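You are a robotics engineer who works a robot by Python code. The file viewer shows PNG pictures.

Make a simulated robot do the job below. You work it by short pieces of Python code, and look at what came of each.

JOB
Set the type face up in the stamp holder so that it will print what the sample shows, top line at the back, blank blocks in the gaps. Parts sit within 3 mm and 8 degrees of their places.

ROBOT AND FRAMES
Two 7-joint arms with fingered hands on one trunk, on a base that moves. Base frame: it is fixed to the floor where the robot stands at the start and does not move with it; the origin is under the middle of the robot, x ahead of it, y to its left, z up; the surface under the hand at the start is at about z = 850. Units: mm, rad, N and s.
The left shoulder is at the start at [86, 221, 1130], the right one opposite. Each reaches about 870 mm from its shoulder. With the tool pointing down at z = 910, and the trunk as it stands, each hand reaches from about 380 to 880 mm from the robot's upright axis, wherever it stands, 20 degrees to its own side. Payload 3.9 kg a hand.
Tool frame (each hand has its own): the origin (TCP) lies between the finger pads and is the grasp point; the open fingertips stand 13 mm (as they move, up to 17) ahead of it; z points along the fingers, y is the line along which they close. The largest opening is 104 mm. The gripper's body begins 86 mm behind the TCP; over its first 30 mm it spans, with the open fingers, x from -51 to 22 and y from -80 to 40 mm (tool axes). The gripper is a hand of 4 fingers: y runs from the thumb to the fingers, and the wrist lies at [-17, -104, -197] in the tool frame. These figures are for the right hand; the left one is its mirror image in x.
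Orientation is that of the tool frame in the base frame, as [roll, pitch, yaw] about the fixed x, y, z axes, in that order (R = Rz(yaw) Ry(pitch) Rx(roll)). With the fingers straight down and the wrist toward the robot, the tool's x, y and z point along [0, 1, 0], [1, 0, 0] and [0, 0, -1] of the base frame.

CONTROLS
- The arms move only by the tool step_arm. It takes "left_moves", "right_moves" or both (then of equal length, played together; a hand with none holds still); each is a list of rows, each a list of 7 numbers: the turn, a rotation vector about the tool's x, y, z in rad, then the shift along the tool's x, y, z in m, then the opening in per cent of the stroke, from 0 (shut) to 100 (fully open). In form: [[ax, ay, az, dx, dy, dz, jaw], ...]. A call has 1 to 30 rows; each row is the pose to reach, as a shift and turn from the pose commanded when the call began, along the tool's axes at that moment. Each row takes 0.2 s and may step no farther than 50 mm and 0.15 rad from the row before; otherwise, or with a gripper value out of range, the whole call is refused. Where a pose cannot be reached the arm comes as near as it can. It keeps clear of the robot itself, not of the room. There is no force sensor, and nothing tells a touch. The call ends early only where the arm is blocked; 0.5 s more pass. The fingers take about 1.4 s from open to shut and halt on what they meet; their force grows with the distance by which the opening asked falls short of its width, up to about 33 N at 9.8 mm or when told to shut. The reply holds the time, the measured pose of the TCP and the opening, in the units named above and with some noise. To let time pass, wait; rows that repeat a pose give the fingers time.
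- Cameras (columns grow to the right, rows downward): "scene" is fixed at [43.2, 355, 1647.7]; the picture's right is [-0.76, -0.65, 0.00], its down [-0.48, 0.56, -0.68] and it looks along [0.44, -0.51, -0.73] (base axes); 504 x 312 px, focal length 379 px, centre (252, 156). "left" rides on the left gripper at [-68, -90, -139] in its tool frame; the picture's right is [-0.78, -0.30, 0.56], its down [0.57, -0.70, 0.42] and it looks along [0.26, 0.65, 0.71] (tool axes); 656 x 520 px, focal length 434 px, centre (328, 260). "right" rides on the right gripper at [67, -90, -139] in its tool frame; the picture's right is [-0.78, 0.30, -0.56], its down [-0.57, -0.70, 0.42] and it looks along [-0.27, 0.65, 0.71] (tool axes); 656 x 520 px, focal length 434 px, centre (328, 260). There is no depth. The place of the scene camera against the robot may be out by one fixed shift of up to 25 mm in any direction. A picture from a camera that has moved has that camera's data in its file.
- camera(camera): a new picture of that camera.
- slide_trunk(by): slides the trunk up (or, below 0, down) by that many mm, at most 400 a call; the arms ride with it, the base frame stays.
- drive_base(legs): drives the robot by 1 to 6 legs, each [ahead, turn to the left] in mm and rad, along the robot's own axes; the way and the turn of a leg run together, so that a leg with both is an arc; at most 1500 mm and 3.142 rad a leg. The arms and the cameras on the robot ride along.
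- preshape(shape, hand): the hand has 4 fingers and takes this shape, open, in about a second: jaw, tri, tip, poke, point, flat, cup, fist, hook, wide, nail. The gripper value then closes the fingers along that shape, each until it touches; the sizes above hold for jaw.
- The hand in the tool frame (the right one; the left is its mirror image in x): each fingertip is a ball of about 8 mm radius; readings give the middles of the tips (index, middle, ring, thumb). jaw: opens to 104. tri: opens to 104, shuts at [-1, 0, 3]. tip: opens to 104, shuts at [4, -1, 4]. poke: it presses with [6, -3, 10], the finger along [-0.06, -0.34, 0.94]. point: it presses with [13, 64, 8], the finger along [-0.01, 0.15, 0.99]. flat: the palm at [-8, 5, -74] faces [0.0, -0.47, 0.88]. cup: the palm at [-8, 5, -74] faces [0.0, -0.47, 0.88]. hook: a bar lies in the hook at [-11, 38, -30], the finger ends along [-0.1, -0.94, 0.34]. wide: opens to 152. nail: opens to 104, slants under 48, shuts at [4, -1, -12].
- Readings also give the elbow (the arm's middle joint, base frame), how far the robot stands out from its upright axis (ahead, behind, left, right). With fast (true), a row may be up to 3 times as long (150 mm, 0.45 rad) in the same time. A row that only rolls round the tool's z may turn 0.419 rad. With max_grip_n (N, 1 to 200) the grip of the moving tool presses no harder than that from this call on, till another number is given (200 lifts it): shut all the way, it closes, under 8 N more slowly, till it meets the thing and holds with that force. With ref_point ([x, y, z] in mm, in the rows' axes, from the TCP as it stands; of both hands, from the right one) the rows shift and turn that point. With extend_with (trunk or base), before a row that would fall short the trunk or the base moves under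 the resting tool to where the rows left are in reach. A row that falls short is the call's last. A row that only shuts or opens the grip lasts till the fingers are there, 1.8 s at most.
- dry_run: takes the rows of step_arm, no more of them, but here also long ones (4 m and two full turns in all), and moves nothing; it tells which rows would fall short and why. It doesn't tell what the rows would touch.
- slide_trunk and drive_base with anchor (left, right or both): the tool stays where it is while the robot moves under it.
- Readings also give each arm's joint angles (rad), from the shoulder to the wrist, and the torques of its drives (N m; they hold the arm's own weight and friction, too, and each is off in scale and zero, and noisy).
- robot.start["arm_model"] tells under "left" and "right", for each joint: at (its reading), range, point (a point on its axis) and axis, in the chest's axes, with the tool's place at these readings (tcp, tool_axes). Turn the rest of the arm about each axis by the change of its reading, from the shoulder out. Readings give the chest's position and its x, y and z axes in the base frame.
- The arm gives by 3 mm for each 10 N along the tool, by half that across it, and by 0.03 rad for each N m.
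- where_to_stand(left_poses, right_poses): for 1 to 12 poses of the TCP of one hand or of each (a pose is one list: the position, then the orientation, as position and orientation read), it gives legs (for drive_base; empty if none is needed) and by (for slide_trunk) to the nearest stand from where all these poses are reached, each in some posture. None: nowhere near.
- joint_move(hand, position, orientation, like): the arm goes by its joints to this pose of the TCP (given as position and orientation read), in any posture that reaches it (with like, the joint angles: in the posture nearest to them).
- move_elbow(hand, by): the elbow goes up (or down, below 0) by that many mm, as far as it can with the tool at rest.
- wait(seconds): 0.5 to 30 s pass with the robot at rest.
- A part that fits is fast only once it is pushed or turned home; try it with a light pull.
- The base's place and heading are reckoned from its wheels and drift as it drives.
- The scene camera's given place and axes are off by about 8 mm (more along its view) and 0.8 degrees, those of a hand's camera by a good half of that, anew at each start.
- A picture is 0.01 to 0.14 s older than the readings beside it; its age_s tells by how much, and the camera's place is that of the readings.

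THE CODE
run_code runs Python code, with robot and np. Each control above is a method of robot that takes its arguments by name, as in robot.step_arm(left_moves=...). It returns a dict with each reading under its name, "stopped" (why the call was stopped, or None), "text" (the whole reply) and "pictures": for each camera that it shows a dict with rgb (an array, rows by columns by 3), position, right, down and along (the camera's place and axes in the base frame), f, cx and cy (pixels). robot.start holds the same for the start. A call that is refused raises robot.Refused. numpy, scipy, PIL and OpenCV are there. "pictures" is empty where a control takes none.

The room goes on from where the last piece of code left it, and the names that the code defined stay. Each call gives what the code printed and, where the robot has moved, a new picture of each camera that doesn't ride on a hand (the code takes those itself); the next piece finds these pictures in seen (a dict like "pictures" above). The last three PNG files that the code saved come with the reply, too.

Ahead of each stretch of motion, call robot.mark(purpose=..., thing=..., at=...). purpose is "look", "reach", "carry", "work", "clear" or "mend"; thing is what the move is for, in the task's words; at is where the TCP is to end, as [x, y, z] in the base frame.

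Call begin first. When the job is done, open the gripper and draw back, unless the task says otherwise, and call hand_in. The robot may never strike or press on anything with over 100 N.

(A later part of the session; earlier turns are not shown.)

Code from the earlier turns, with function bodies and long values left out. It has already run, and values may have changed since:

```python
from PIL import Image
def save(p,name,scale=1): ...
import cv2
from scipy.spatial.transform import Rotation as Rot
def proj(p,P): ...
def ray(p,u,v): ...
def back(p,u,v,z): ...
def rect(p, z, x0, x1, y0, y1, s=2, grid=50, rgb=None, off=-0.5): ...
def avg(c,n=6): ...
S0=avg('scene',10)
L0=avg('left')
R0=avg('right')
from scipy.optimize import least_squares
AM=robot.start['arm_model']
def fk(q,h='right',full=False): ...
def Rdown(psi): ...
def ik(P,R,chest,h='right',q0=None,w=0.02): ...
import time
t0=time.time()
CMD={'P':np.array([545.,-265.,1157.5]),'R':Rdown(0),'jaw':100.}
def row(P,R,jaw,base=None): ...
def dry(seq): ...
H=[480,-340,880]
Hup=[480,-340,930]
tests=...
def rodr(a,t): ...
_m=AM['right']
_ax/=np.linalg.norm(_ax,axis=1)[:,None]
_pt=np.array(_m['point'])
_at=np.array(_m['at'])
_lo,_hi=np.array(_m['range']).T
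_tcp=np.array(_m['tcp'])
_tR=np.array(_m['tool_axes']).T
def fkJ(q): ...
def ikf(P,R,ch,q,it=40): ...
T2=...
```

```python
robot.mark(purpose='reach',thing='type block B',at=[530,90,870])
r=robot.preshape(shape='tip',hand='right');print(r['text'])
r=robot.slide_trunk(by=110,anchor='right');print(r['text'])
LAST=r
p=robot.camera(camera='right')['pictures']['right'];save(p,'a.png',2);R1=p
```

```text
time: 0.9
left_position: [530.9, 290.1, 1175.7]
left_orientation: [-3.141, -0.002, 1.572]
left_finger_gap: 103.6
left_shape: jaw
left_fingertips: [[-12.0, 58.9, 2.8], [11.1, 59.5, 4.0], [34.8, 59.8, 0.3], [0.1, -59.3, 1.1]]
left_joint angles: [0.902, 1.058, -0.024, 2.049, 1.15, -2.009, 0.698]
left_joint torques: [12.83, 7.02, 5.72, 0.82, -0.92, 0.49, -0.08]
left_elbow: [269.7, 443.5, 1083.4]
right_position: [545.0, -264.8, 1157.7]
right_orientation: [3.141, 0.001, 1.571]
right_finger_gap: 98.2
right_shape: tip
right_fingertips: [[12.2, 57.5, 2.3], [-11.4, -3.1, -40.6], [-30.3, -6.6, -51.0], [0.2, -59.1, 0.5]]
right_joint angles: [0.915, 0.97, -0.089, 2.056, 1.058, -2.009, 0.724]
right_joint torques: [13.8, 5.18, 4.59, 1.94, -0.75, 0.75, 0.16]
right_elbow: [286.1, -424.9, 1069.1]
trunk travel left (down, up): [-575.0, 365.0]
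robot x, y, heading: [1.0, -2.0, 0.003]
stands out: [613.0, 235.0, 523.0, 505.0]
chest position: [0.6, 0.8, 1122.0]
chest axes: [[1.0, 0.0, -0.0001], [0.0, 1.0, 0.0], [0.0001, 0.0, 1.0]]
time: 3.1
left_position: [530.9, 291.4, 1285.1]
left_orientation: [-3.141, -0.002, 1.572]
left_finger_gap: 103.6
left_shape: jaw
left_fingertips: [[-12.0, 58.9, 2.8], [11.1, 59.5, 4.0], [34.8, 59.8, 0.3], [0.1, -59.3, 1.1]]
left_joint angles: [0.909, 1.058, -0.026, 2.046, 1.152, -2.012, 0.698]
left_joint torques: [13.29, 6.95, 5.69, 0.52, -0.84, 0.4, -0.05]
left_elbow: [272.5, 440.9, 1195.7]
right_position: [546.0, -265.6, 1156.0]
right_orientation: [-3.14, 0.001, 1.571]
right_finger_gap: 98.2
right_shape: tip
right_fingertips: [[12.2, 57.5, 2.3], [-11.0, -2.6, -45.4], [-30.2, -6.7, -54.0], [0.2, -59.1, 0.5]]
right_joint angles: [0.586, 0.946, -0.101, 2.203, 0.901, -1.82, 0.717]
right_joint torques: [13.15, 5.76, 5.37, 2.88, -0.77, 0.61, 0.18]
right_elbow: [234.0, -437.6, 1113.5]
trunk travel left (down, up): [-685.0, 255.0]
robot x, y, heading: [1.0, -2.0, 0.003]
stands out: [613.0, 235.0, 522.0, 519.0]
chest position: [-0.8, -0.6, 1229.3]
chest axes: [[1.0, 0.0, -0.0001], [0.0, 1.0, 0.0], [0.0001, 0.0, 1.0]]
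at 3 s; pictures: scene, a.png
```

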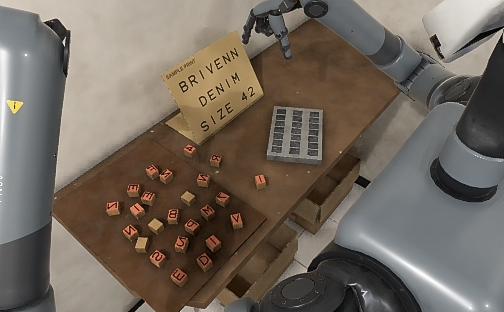

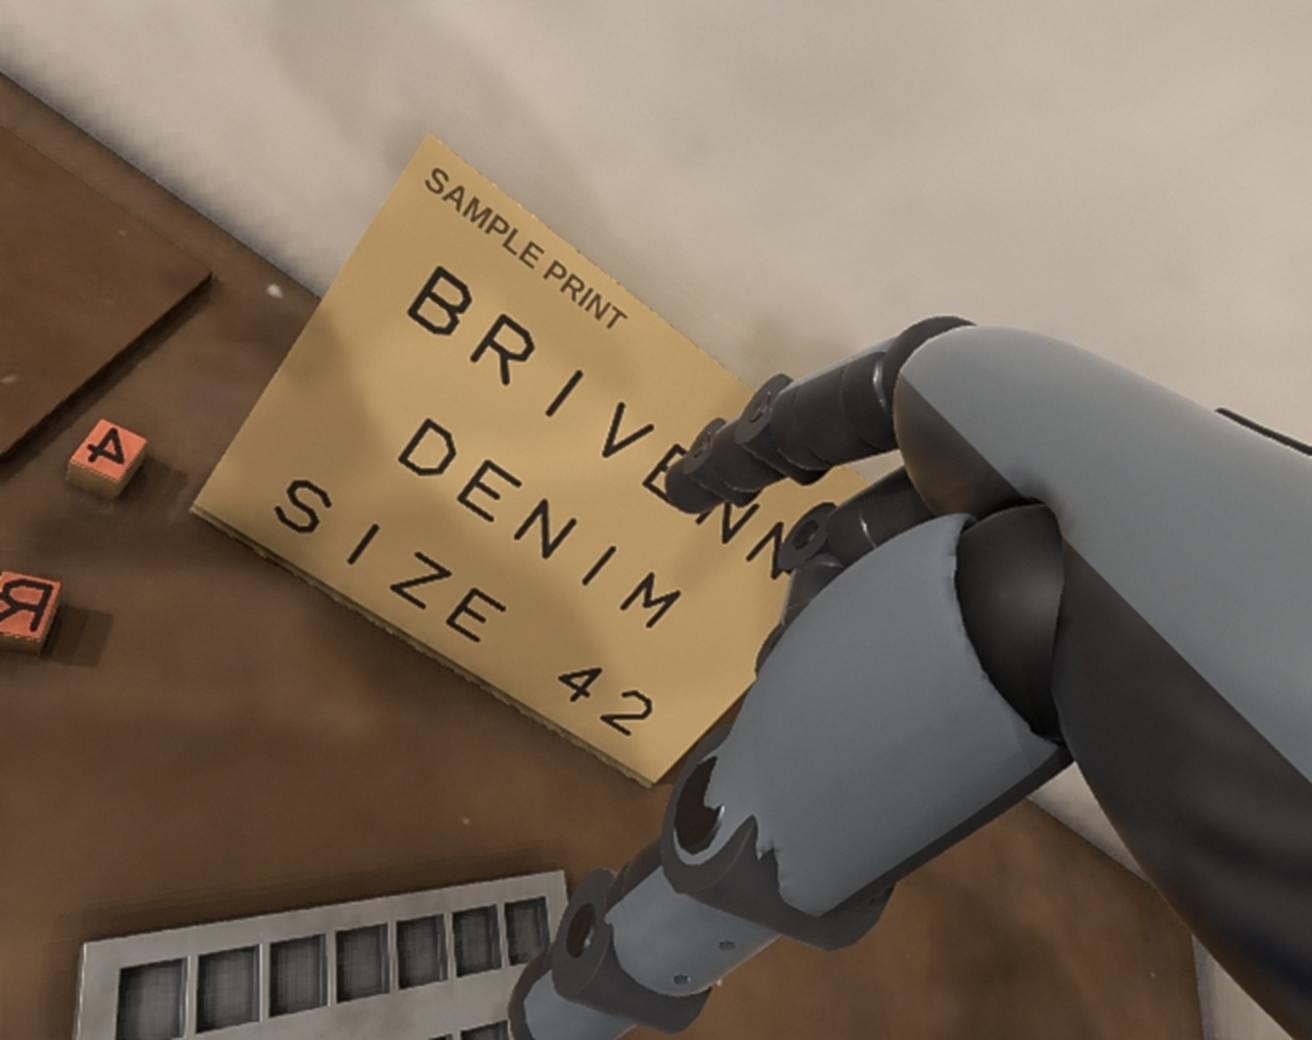

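```python
from scipy.interpolate import PchipInterpolator
CMD={'P':np.array([545.5,-265.2,1157.]),'R':Rdown(0),'psi':0.,'jaw':100.}
LOG=[];VIEWS=[]
def meas(r):
    return np.array(r['right_position']),Rot.from_euler('xyz',r['right_orientation']).as_matrix()
def plan(wps,vmax=42.,wmax=0.135,ease=True,vend=None):
    # wps: list of (P,psi,jaw); smooth path through them from the commanded pose
    X=np.array([np.r_[CMD['P'],CMD['psi'],CMD['jaw']]]+[np.r_[p,a,j] for p,a,j in wps],float)
    d=np.maximum(np.linalg.norm(np.diff(X[:,:3],axis=0),axis=1),np.abs(np.radians(np.diff(X[:,3])))*vmax/wmax)
    s=np.r_[0,np.cumsum(np.maximum(d,1e-3))]
    f=PchipInterpolator(s,X) if len(s)>2 else (lambda u:X[0]+np.outer(u/s[-1],X[1]-X[0]))
    u=np.linspace(0,s[-1],600);Y=f(u)
    c=np.maximum(np.linalg.norm(np.diff(Y[:,:3],axis=0),axis=1),np.abs(np.radians(np.diff(Y[:,3])))*vmax/wmax)
    c=np.r_[0,np.cumsum(c+1e-9)];L=c[-1]
    cm=(c[1:]+c[:-1])/2
    v=np.full_like(cm,vmax)
    if ease: v=np.minimum(vmax,np.minimum(np.sqrt(10**2+2*14*cm),np.sqrt((vend or 8)**2+2*12*(L-cm))))
    t=np.r_[0,np.cumsum(np.diff(c)/v)];n=max(1,int(np.ceil(t[-1])))
    return f(np.interp(np.arange(1,n+1)/n*t[-1],t,u))
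def play(Y,dry=False,**kw):
    global LAST
    rows=[row(y[:3],Rdown(y[3]),float(np.clip(y[4],0,100))) for y in Y]
    if dry: return robot.dry_run(right_moves=rows)['text'].split('\nright fingertips')[0]
    r=robot.step_arm(right_moves=rows,**kw);LAST=r
    y=Y[-1];CMD.update(P=np.array(y[:3]),psi=float(y[3]),R=Rdown(y[3]),jaw=float(y[4]))
    P,R=meas(r);LOG.append((CMD['P'].copy(),CMD['psi'],P,R,r))
    print('t',r['time'],'rows',len(rows),'cmd',CMD['P'].round(1),round(CMD['psi'],1),'dev',(P-CMD['P']).round(1),np.degrees(Rot.from_matrix(R@CMD['R'].T).as_rotvec()).round(2),'gap',r['right_finger_gap'],'tips',r['right_fingertips'][0],r['right_fingertips'][3],'stop',r['stopped'])
    if r['stopped'] or 'short' in r['text']: print(r['text'])
    return r
def go(wps,kw={},**k):
    Y=plan(wps,**k);d=play(Y,dry=True)
    if d!='every row is in reach': print('DRY:',d);raise RuntimeError('not in reach')
    return play(Y,**kw)
def shot(tag=''):
    p=dict(robot.camera(camera='right')['pictures']['right']);P,R=meas(LAST)
    p.update(P=P,R=R,Pc=CMD['P'].copy(),Rc=CMD['R'].copy(),tag=tag,tips=np.array(LAST['right_fingertips']),gap=LAST['right_finger_gap'])
    VIEWS.append(p);return p
p=shot('start')
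robot.mark(purpose='reach',thing='type block B',at=[530,88,870])
r=go([([500,-130,1040],-8,42)])
print(r['pictures'].keys())
p=shot('w1');save(p,'a.png',2)
print(p['R'].T@(p['position']-p['P']),p['R'].T@p['right'],p['R'].T@p['down'],p['R'].T@p['along'],p['age_s'])
p=VIEWS[0];print(p['R'].T@(p['position']-p['P']),p['R'].T@p['right'],p['R'].T@p['down'],p['R'].T@p['along'])
```

```text
t 4.9 rows 7 cmd [ 500. -130. 1040.] -8.0 dev [-1.3  0.2  0.1] [-0.02  0.27  0.1 ] gap 42.7 tips [9.3, 26.8, 3.9] [0.1, -28.5, 3.0] stop None
dict_keys([])
[  65.53204776  -89.0997023  -139.25786788] [-0.77658381  0.2939504  -0.55717958] [-0.5706096  -0.70290183  0.42450347] [-0.26690929  0.64765377  0.71370036] 0.03
[  67.77834149  -91.90960967 -140.22164625] [-0.77651671  0.29555619 -0.55639519] [-0.57193276 -0.7012395   0.42568952] [-0.26441748  0.64878325  0.71353239]
at 5 s; pictures: scene, a.png
```

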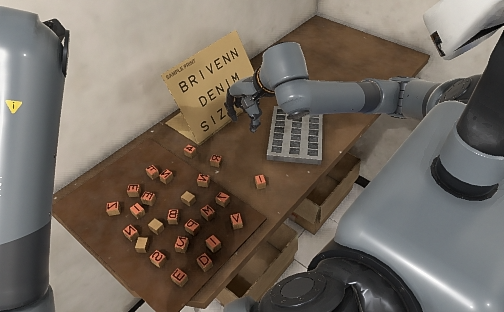

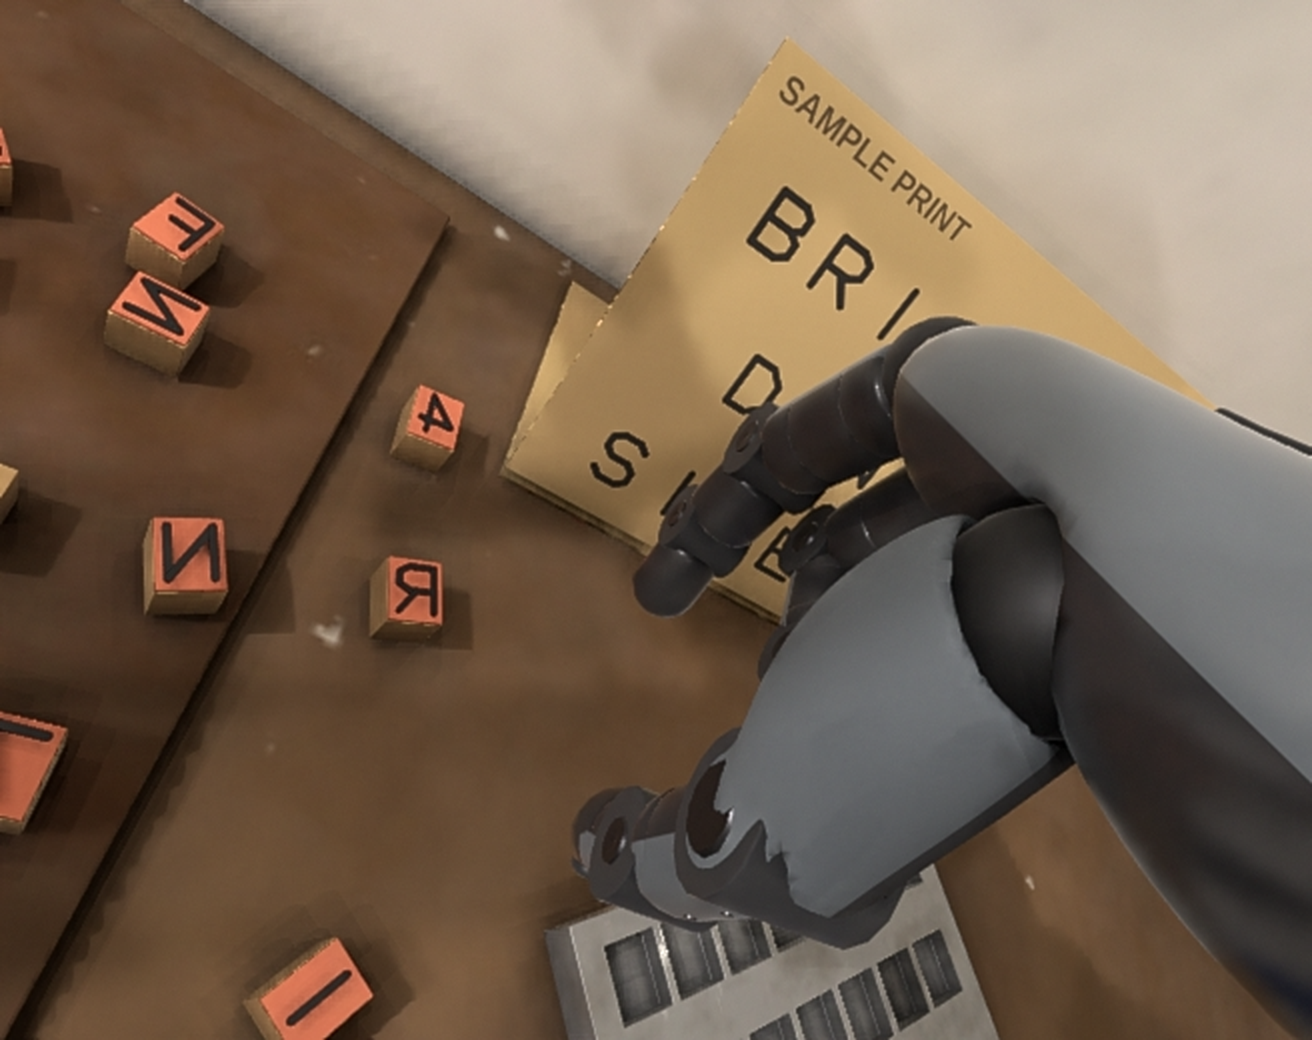

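```python
print(R0['position'],R0['along'],R0['right']);print(VIEWS[0]['position'],VIEWS[0]['along'],VIEWS[0]['right'])
a=cv2.cvtColor(R0['rgb'],cv2.COLOR_RGB2GRAY).astype(np.float32);b=cv2.cvtColor(VIEWS[0]['rgb'],cv2.COLOR_RGB2GRAY).astype(np.float32)
for (u0,u1,v0,v1) in [(190,320,80,210),(130,330,200,370),(30,250,430,520)]:
    print(cv2.phaseCorrelate(a[v0:v1,u0:u1].copy(),b[v0:v1,u0:u1].copy(),cv2.createHanningWindow((u1-u0,v1-v0),cv2.CV_32F)))
r=go([([500,25,975],-30,42)])
p=shot('w2');save(p,'a.png',2)
print(p['R'].T@(p['position']-p['P']),p['Rc'].T@(p['position']-p['Pc']))
```

```text
[ 454.4 -198.5 1296.4] [ 0.6471 -0.2642 -0.7152] [ 0.2979 -0.7759  0.5561]
[ 454.3 -197.7 1296.3] [ 0.6477 -0.265  -0.7143] [ 0.2966 -0.7759  0.5567]
((0.8101889549783579, -0.13718374292619728), 0.9852313381032852)
((0.2775918040585168, -0.27936745157360576), 1.0580188675986395)
((0.5453830010333007, 0.054471521326782124), 0.9410276626775295)
t 6.8 rows 7 cmd [500.  25. 975.] -30.0 dev [-0.7 -0.9 -0.7] [-0.05 -0.21 -0.07] gap 43.9 tips [8.5, 29.1, 3.9] [0.0, -30.2, 3.5] stop None
[  67.53700414  -90.05722827 -138.85697213] [  66.37741151  -90.63095079 -137.9       ]
at 7 s; pictures: scene, a.png
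```

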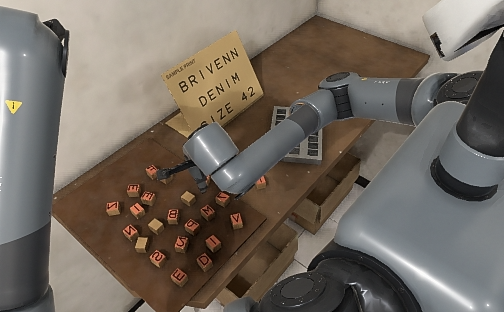

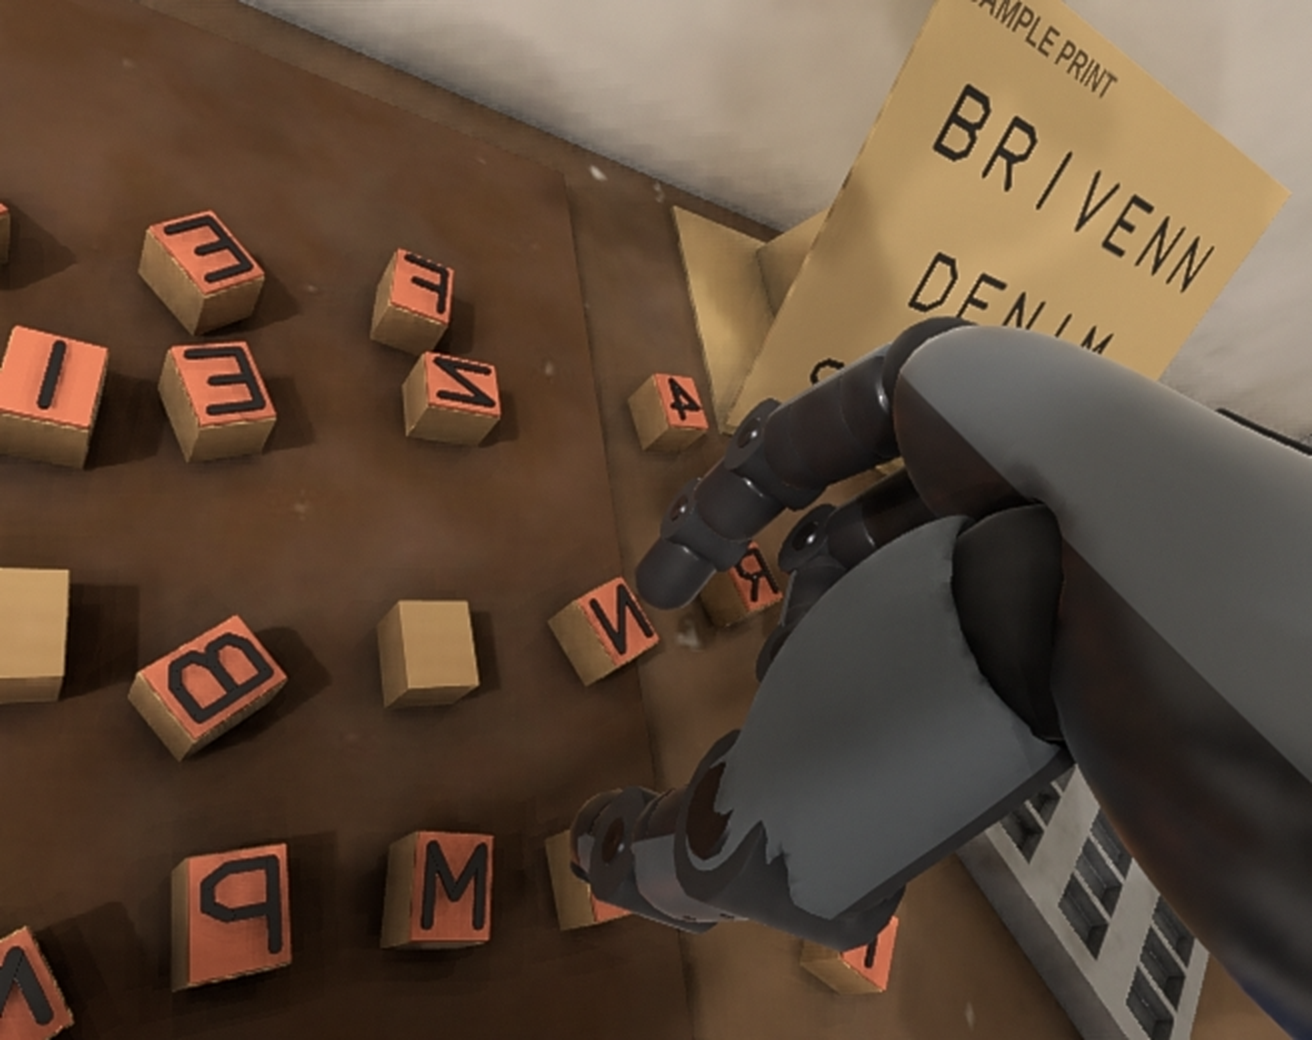

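```python
from scipy.ndimage import map_coordinates,gaussian_filter1d
BL={'Z':[658,175,52],'E1':[664,107,40],'F':[680,35,-3],'N1':[640,18,92],'I1':[607,138,0],'E2':[617,98,22],'N2':[568,188,0],'b1':[520,188,-52],'b2':[540,135,2],'B':[530,87,-42],'b3':[545,30,3],'N3':[560,-36,28],'S':[470,185,2],'2':[462,125,125],'P':[478,77,3],'M':[477,24,-4],'7':[478,-27,4],'E3':[402,182,182],'D':[387,122,173],'I2':[405,75,-2],'V':[405,-6,-37],'4':[667,-87,7],'R':[585,-110,25],'I3':[443,-133,-42]}
BL={k:np.array(v,float) for k,v in BL.items()}
ONTAB={'4','R','I3'}
def corners(b,z,l=27.,w=22.):
    c,s=np.cos(np.radians(b[2])),np.sin(np.radians(b[2]));u=np.array([c,s,0]);v=np.array([-s,c,0]);o=np.array([b[0],b[1],z])
    return np.array([o+u*l/2+v*w/2,o+u*l/2-v*w/2,o-u*l/2-v*w/2,o-u*l/2+v*w/2])
def salmon(rgb):
    f=rgb.astype(float);return (f[...,0]-f[...,1])
def blobs(p,thr=55):
    f=p['rgb'].astype(float);m=((f[...,0]-f[...,1]>thr)&(f[...,0]>110)).astype(np.uint8)
    m=cv2.morphologyEx(m,cv2.MORPH_CLOSE,np.ones((3,3),np.uint8))
    return m
vis=[]
for p in VIEWS[1:3]:
    vis.append(np.clip(salmon(p['rgb'])*2,0,255).astype(np.uint8))
Image.fromarray(np.hstack(vis)).save('a.png')
Image.fromarray(VIEWS[2]['rgb']).crop((50,280,260,500)).resize((1050,1100),Image.BICUBIC).save('b.png')
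Image.fromarray(np.hstack([rect(VIEWS[1],872,420,720,-160,160,2.2),rect(VIEWS[2],872,420,720,-160,160,2.2)])).save('c.png')
```

```text
at 7 s; pictures: a.png, b.png, c.png
```

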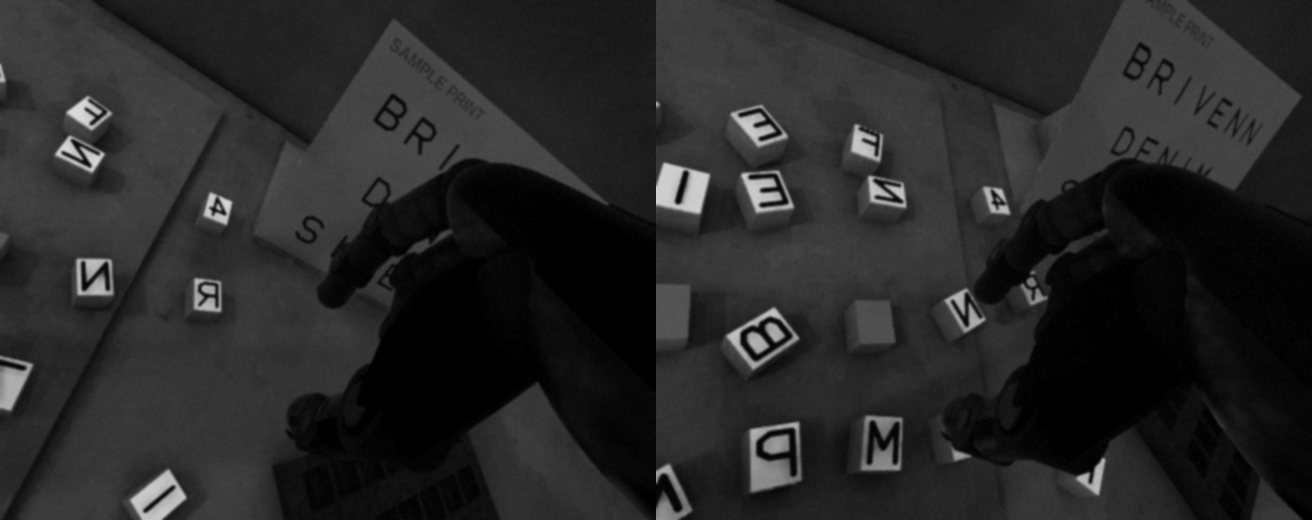

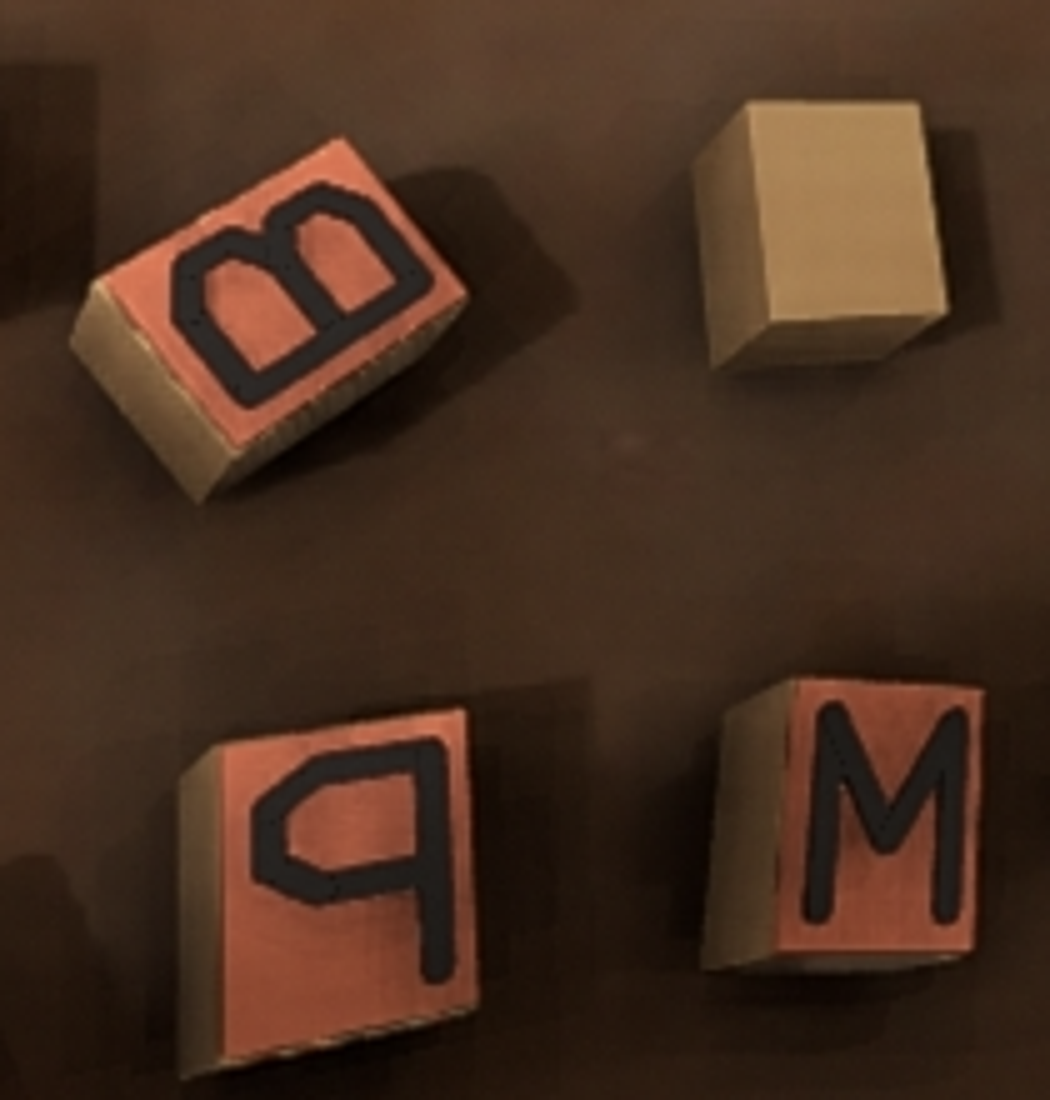

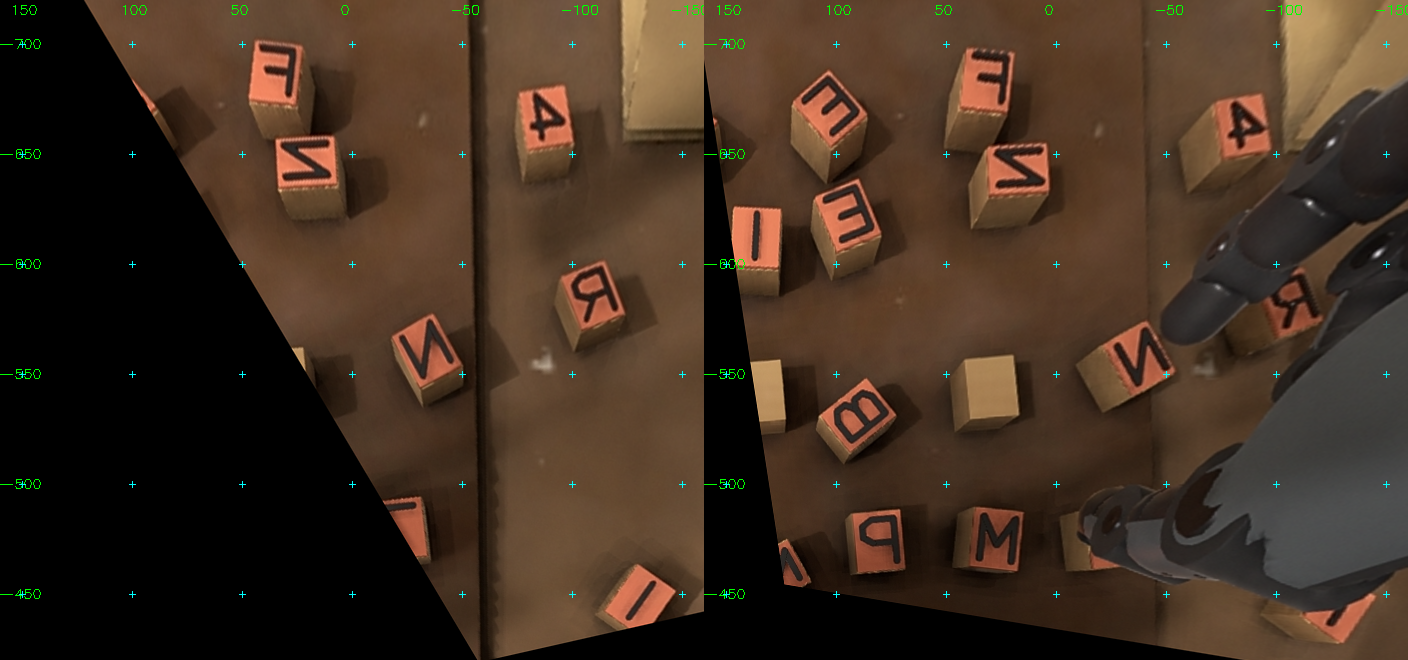

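```python
def refine_quad(F,Q,rng=2.5,iters=2):
    # F feature image (inside high); Q 4x2 in pixel coords (pixel centre = idx+0.5)
    Q=Q.copy()
    for it in range(iters):
        L=[];c=Q.mean(0);res=[]
        for i in range(4):
            a,b=Q[i],Q[(i+1)%4];d=(b-a);ln=np.linalg.norm(d);d/=ln;n=np.array([d[1],-d[0]])
            if n@(a-c)<0:n=-n
            ts=np.linspace(.12,.88,max(6,int(ln*.8)));ss=np.arange(-rng,rng+.01,.1)
            G=a+ts[:,None,None]*ln*d+ss[None,:,None]*n
            V=map_coordinates(F,[G[...,1]-.5,G[...,0]-.5],order=1,mode='nearest')
            D=-gaussian_filter1d(V,5,axis=1,order=1,mode='nearest');k=D.argmax(1);w=np.maximum(D.max(1),1e-3);s=ss[k]
            A=np.c_[np.ones_like(ts),ts];ww=w.copy()
            for _ in range(6):
                co=np.linalg.lstsq(A*ww[:,None],s*ww,rcond=None)[0];e=s-A@co;ww=w/(1+(e/.35)**2)
            res.append(np.median(np.abs(e)))
            L.append(np.cross(np.r_[a+co[0]*n,1],np.r_[b+(co[0]+co[1])*n,1]))
        for i in range(4):
            x=np.cross(L[i-1],L[i]);Q[i]=x[:2]/x[2]
    return Q,max(res)
def quads(p,thr=58,minA=60):
    F=salmon(p['rgb']);m=((F>thr)&(p['rgb'][...,0]>100)).astype(np.uint8)
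    m=cv2.morphologyEx(m,cv2.MORPH_CLOSE,np.ones((3,3),np.uint8))
    out=[]
    for c in cv2.findContours(m,cv2.RETR_EXTERNAL,cv2.CHAIN_APPROX_NONE)[0]:
        h=cv2.convexHull(c)
        if cv2.contourArea(h)<minA: continue
        pts=h[:,0].astype(float)+.5
        if pts.min()<2 or pts[:,0].max()>F.shape[1]-2 or pts[:,1].max()>F.shape[0]-2: continue
        W=np.array([back(p,u,v,878)[:2] for u,v in pts]).astype(np.float32)
        bx=cv2.boxPoints(cv2.minAreaRect(W));Q=proj(p,np.c_[bx,np.full(4,878)])
        Q,e=refine_quad(F,Q)
        out.append((Q,e))
    return out
def assoc(p,zt=878,tol=14,skip=()):
    obs={}
    for Q,e in quads(p):
        W=np.array([back(p,u,v,zt) for u,v in Q]);c=W.mean(0)
        k=min((k for k in BL if k[0]!='b'),key=lambda k:np.linalg.norm(BL[k][:2]-c[:2]))
        if np.linalg.norm(BL[k][:2]-c[:2])>tol or k in skip: continue
        C=corners(BL[k],zt);idx=[int(np.argmin(np.linalg.norm((W-c)-(x-C.mean(0)),axis=1))) for x in C]
        if len(set(idx))<4: continue
        W=W[idx];l=(np.linalg.norm(W[0]-W[3])+np.linalg.norm(W[1]-W[2]))/2;w=(np.linalg.norm(W[0]-W[1])+np.linalg.norm(W[3]-W[2]))/2
        if not(23.5<l<29.5 and 19<w<24.5) or e>0.4: print('drop',k,round(l,1),round(w,1),round(e,2));continue
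        obs[k]=Q[idx]
    return obs
def drawobs(p,obs,s=2):
    im=cv2.resize(p['rgb'],None,fx=s,fy=s,interpolation=cv2.INTER_CUBIC)
    for k,Q in obs.items():
        cv2.polylines(im,[np.round((Q*s-.5)*16).astype(np.int32)],True,(0,255,0),1,cv2.LINE_AA,4);cv2.putText(im,k,tuple((Q[0]*s).astype(int).tolist()),0,.5,(255,255,0),1)
    return im
for p in VIEWS: p['obs']=assoc(p);print(p['tag'],list(p['obs']))
L0['obs']=assoc(L0);print(list(L0['obs']))
S1=dict(robot.camera(camera='scene')['pictures']['scene'])
S0['obs']=assoc(S0,tol=16);print(list(S0['obs']))
Image.fromarray(drawobs(VIEWS[2],VIEWS[2]['obs'])).save('a.png')
Image.fromarray(drawobs(S0,S0['obs'],5)[650:1500,450:1450]).save('b.png')
```

```text
drop R 7.1 11.0 0.24
start ['4']
w1 ['R', 'N3', '4', 'N1', 'F']
drop M 9.3 22.3 1.32
drop P 7.5 11.1 0.16
drop M 6.1 21.9 1.55
w2 ['P', 'B', 'N3', '4', 'N1', 'E2', 'F', 'E1']
['N2', 'I1', 'Z', 'E1']
drop N2 28.8 24.6 0.1
drop Z 29.3 24.8 0.21
['S', 'I2', 'V', 'I1']
at 7 s; pictures: a.png, b.png
```

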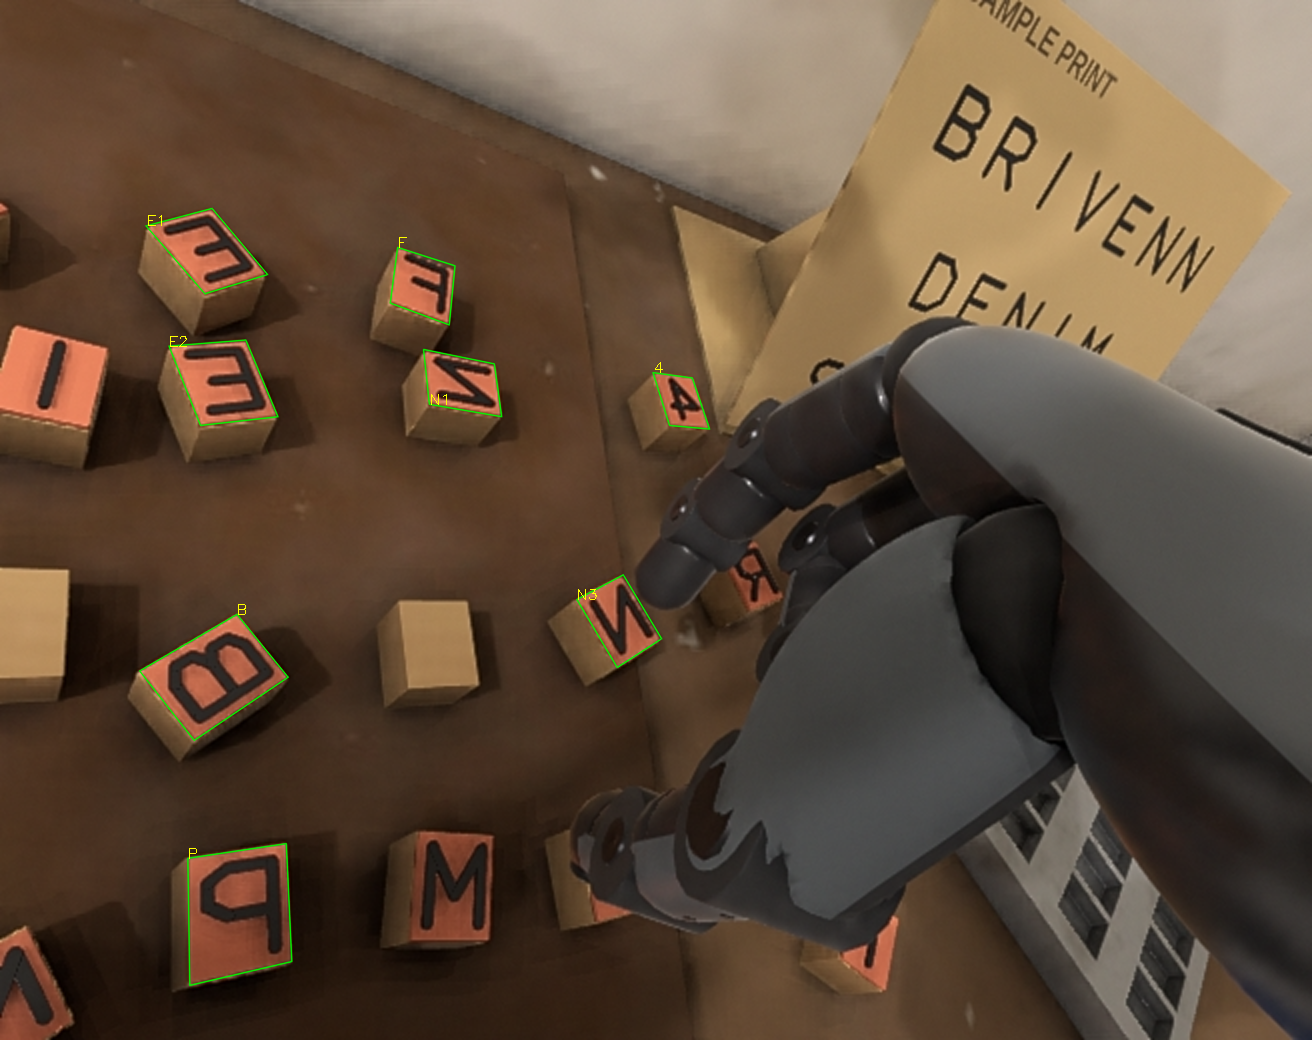

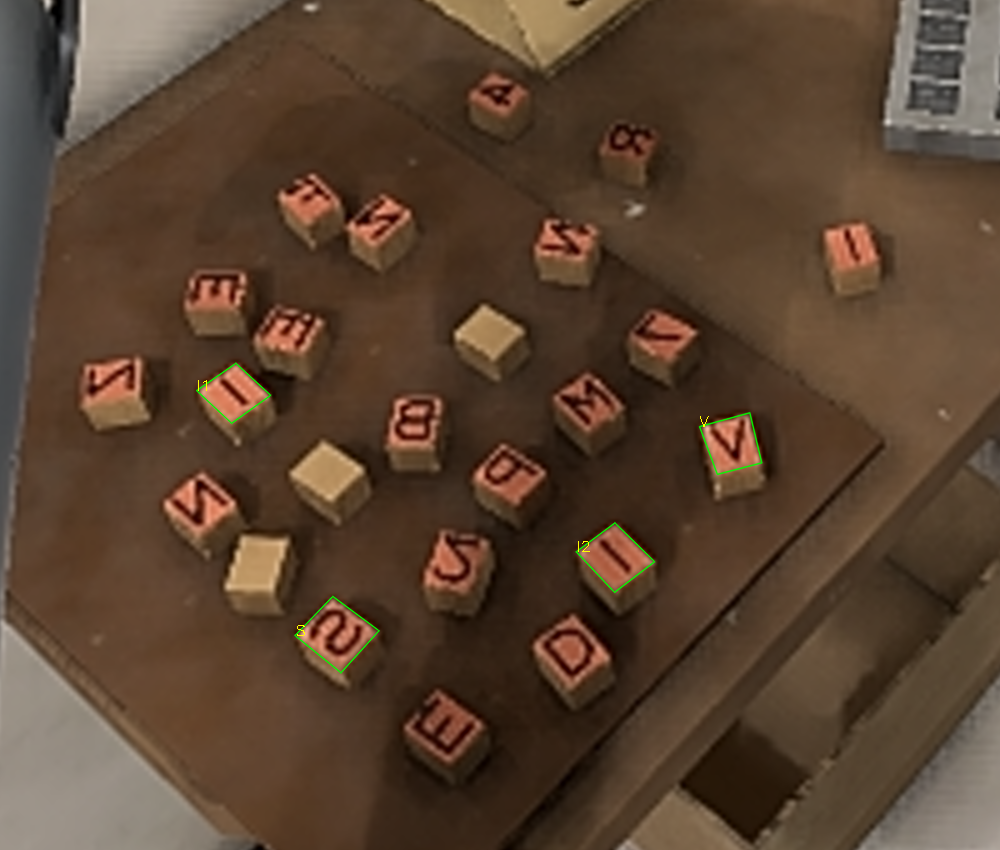

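```python
def rv(v): return cv2.Rodrigues(np.asarray(v,float))[0]
def campose(p,he,dv=None):
    # he: shift (camera axes, mm) and turn (camera axes, rad)
    A=np.array([p['right'],p['down'],p['along']]).T
    U,_,Vt=np.linalg.svd(A);A=U@Vt
    pos=p['position']+A@he[:3];A=A@rv(he[3:6])
    if dv is not None: pos=pos+dv[:3];A=rv(dv[3:])@A
    q=dict(p);q.update(position=pos,right=A[:,0],down=A[:,1],along=A[:,2]);return q
G={'he':np.zeros(6),'zm':878.,'zt':874.,'l':27.,'w':22.}
def bundle(views,extra=None,verbose=True):
    ks=sorted({k for p in views for k in p['obs']});nv=len(views)
    x0=np.r_[G['he'],G['zm'],G['zt'],G['l'],G['w'],np.concatenate([BL[k] for k in ks]),np.zeros(6*nv)]
    def f(x):
        he=x[:6];zm,zt,l,w=x[6:10];B=x[10:10+3*len(ks)].reshape(-1,3);D=x[10+3*len(ks):].reshape(-1,6);r=[]
        C={k:corners(b,zt if k in ONTAB else zm,l,w) for k,b in zip(ks,B)}
        for p,d in zip(views,D):
            if p['obs']:
                q=campose(p,he,d)
                r.append((proj(q,np.concatenate([C[k] for k in p['obs']]))-np.concatenate(list(p['obs'].values()))).ravel()/0.5)
            r.append(d/np.r_[.4,.4,.4,.0012,.0012,.0012])
        r.append(he/np.r_[3,3,4,.007,.007,.007])
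        if extra: r.append(extra(he))
        return np.concatenate(r)
    s=least_squares(f,x0,loss='soft_l1',f_scale=1.5,x_scale='jac',max_nfev=30)
    x=s.x;cov=np.linalg.pinv(s.jac.T@s.jac);sd=np.sqrt(np.diag(cov))
    G.update(he=x[:6],zm=x[6],zt=x[7],l=x[8],w=x[9])
    for k,b in zip(ks,x[10:10+3*len(ks)].reshape(-1,3)): BL[k]=b
    for p,d in zip(views,x[10+3*len(ks):].reshape(-1,6)): p['dv']=d
    if verbose:
        print('rms',np.sqrt(np.mean(s.fun**2)).round(2),'he',x[:3].round(2),np.degrees(x[3:6]).round(2),'sd',sd[:3].round(2),np.degrees(sd[3:6]).round(2))
        print('zm zt l w',x[6:10].round(2),sd[6:10].round(2))
        print({k:BL[k].round(1).tolist() for k in ks})
        for p in views: print(p['tag'],p['dv'][:3].round(2),np.degrees(p['dv'][3:]).round(2))
bundle(VIEWS)
def drawtips(p,s=3,he=None):
    q=campose(p,G['he'] if he is None else he)
    im=cv2.resize(np.clip(p['rgb']*1.6,0,255).astype(np.uint8),None,fx=s,fy=s,interpolation=cv2.INTER_CUBIC)
    A=np.array([p['right'],p['down'],p['along']]).T
    Rt=A@CAMR.T;Pt=p['position']-Rt@CAMP
    for t in p['tips'][[0,3]]:
        W=Pt+Rt@t;uv=proj(q,W);rad=8*p['f']/((W-q['position'])@q['along'])
        cv2.circle(im,tuple(np.round(uv*s).astype(int).tolist()),int(rad*s),(0,255,0),1,cv2.LINE_AA);cv2.drawMarker(im,tuple(np.round(uv*s).astype(int).tolist()),(0,255,0),0,8)
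    return im
As=[p['R'].T@np.array([p['right'],p['down'],p['along']]).T for p in VIEWS];U,_,Vt=np.linalg.svd(np.mean(As,0));CAMR=U@Vt;CAMP=np.array([67.,-90,-139])
print(CAMR.T.round(4))
Image.fromarray(drawtips(VIEWS[2],4)[900:1950,1000:1800]).save('a.png')
```

```text
rms 0.78 he [-0.93 -1.35  0.28] [-0.39 -0.69 -0.24] sd [2.81 2.95 3.72] [0.29 0.27 0.25]
zm zt l w [876.99 866.51  26.6   21.7 ] [3.86 4.02 0.2  0.17]
{'4': [664.3, -82.7, 9.3], 'B': [528.9, 93.9, -51.1], 'E1': [664.1, 107.0, 40.8], 'E2': [617.1, 99.0, 22.7], 'F': [676.0, 37.8, -6.2], 'N1': [637.1, 24.2, 93.8], 'N3': [554.0, -29.7, 29.6], 'P': [473.1, 84.5, 5.6], 'R': [584.1, -105.1, 22.0]}
start [ 0.11 -0.24 -0.01] [-0.06 -0.02 -0.03]
w1 [-0.18  0.46 -0.19] [0.08 0.08 0.13]
w2 [ 0.07 -0.14  0.2 ] [-0.02 -0.03 -0.05]
[[-0.7761  0.2947 -0.5574]
 [-0.5717 -0.7019  0.4249]
 [-0.2661  0.6484  0.7133]]
at 7 s; pictures: a.png
```

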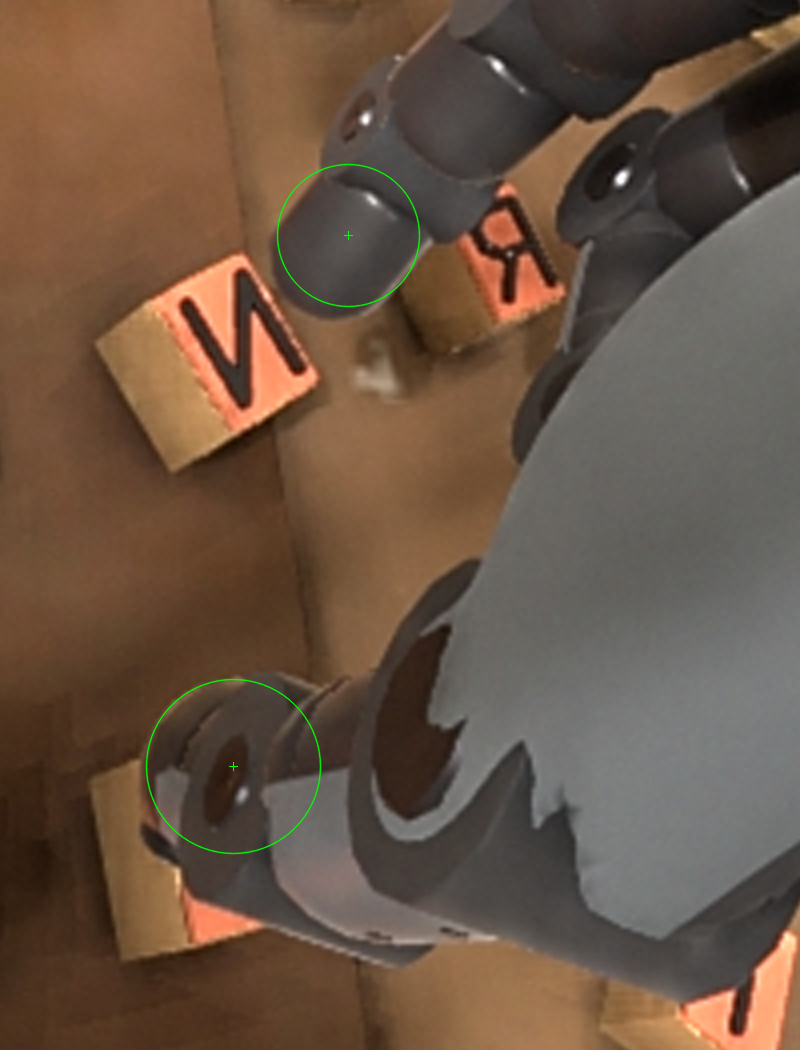

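```python
def cp(p): return campose(p,G['he'],p.get('dv'))
def height(p,top,bot,z):
    q=cp(p);T=back(q,*top,z);d=ray(q,*bot);o=q['position']
    t=((T-o)[:2]@d[:2])/(d[:2]@d[:2]);B=o+t*d;return (T-B).round(1)
p=VIEWS[2];o=np.array([50,280])
for t,b in [((767,320),(712,371)),((748,103),(694,165)),((946,313),(880,360)),((236,452),(202,503)),((100,281),(69,342)),((776,955),(702,970))]:
    print(height(p,np.array(t)/5+o,np.array(b)/5+o,G['zm']))
Image.fromarray(np.clip(VIEWS[1]['rgb']*1.5,0,255).astype(np.uint8)).crop((260,420,510,520)).resize((1500,600),Image.BICUBIC).save('a.png')
Image.fromarray(np.clip(VIEWS[2]['rgb']*1.5,0,255).astype(np.uint8)).crop((470,370,620,520)).resize((900,900),Image.BICUBIC).save('b.png')
Image.fromarray(np.hstack([rect(cp(VIEWS[i]),866,400,620,-420,-190,2.5) for i in range(3)])).save('c.png')
```

```text
[ 0.4  0.4 20.2]
[ 0.3  0.4 21. ]
[ 0.1  0.  20.6]
[ 0.1  0.2 22. ]
[-0.1 -0.4 22. ]
[-0. -0. 23.]
at 7 s; pictures: a.png, b.png, c.png
```

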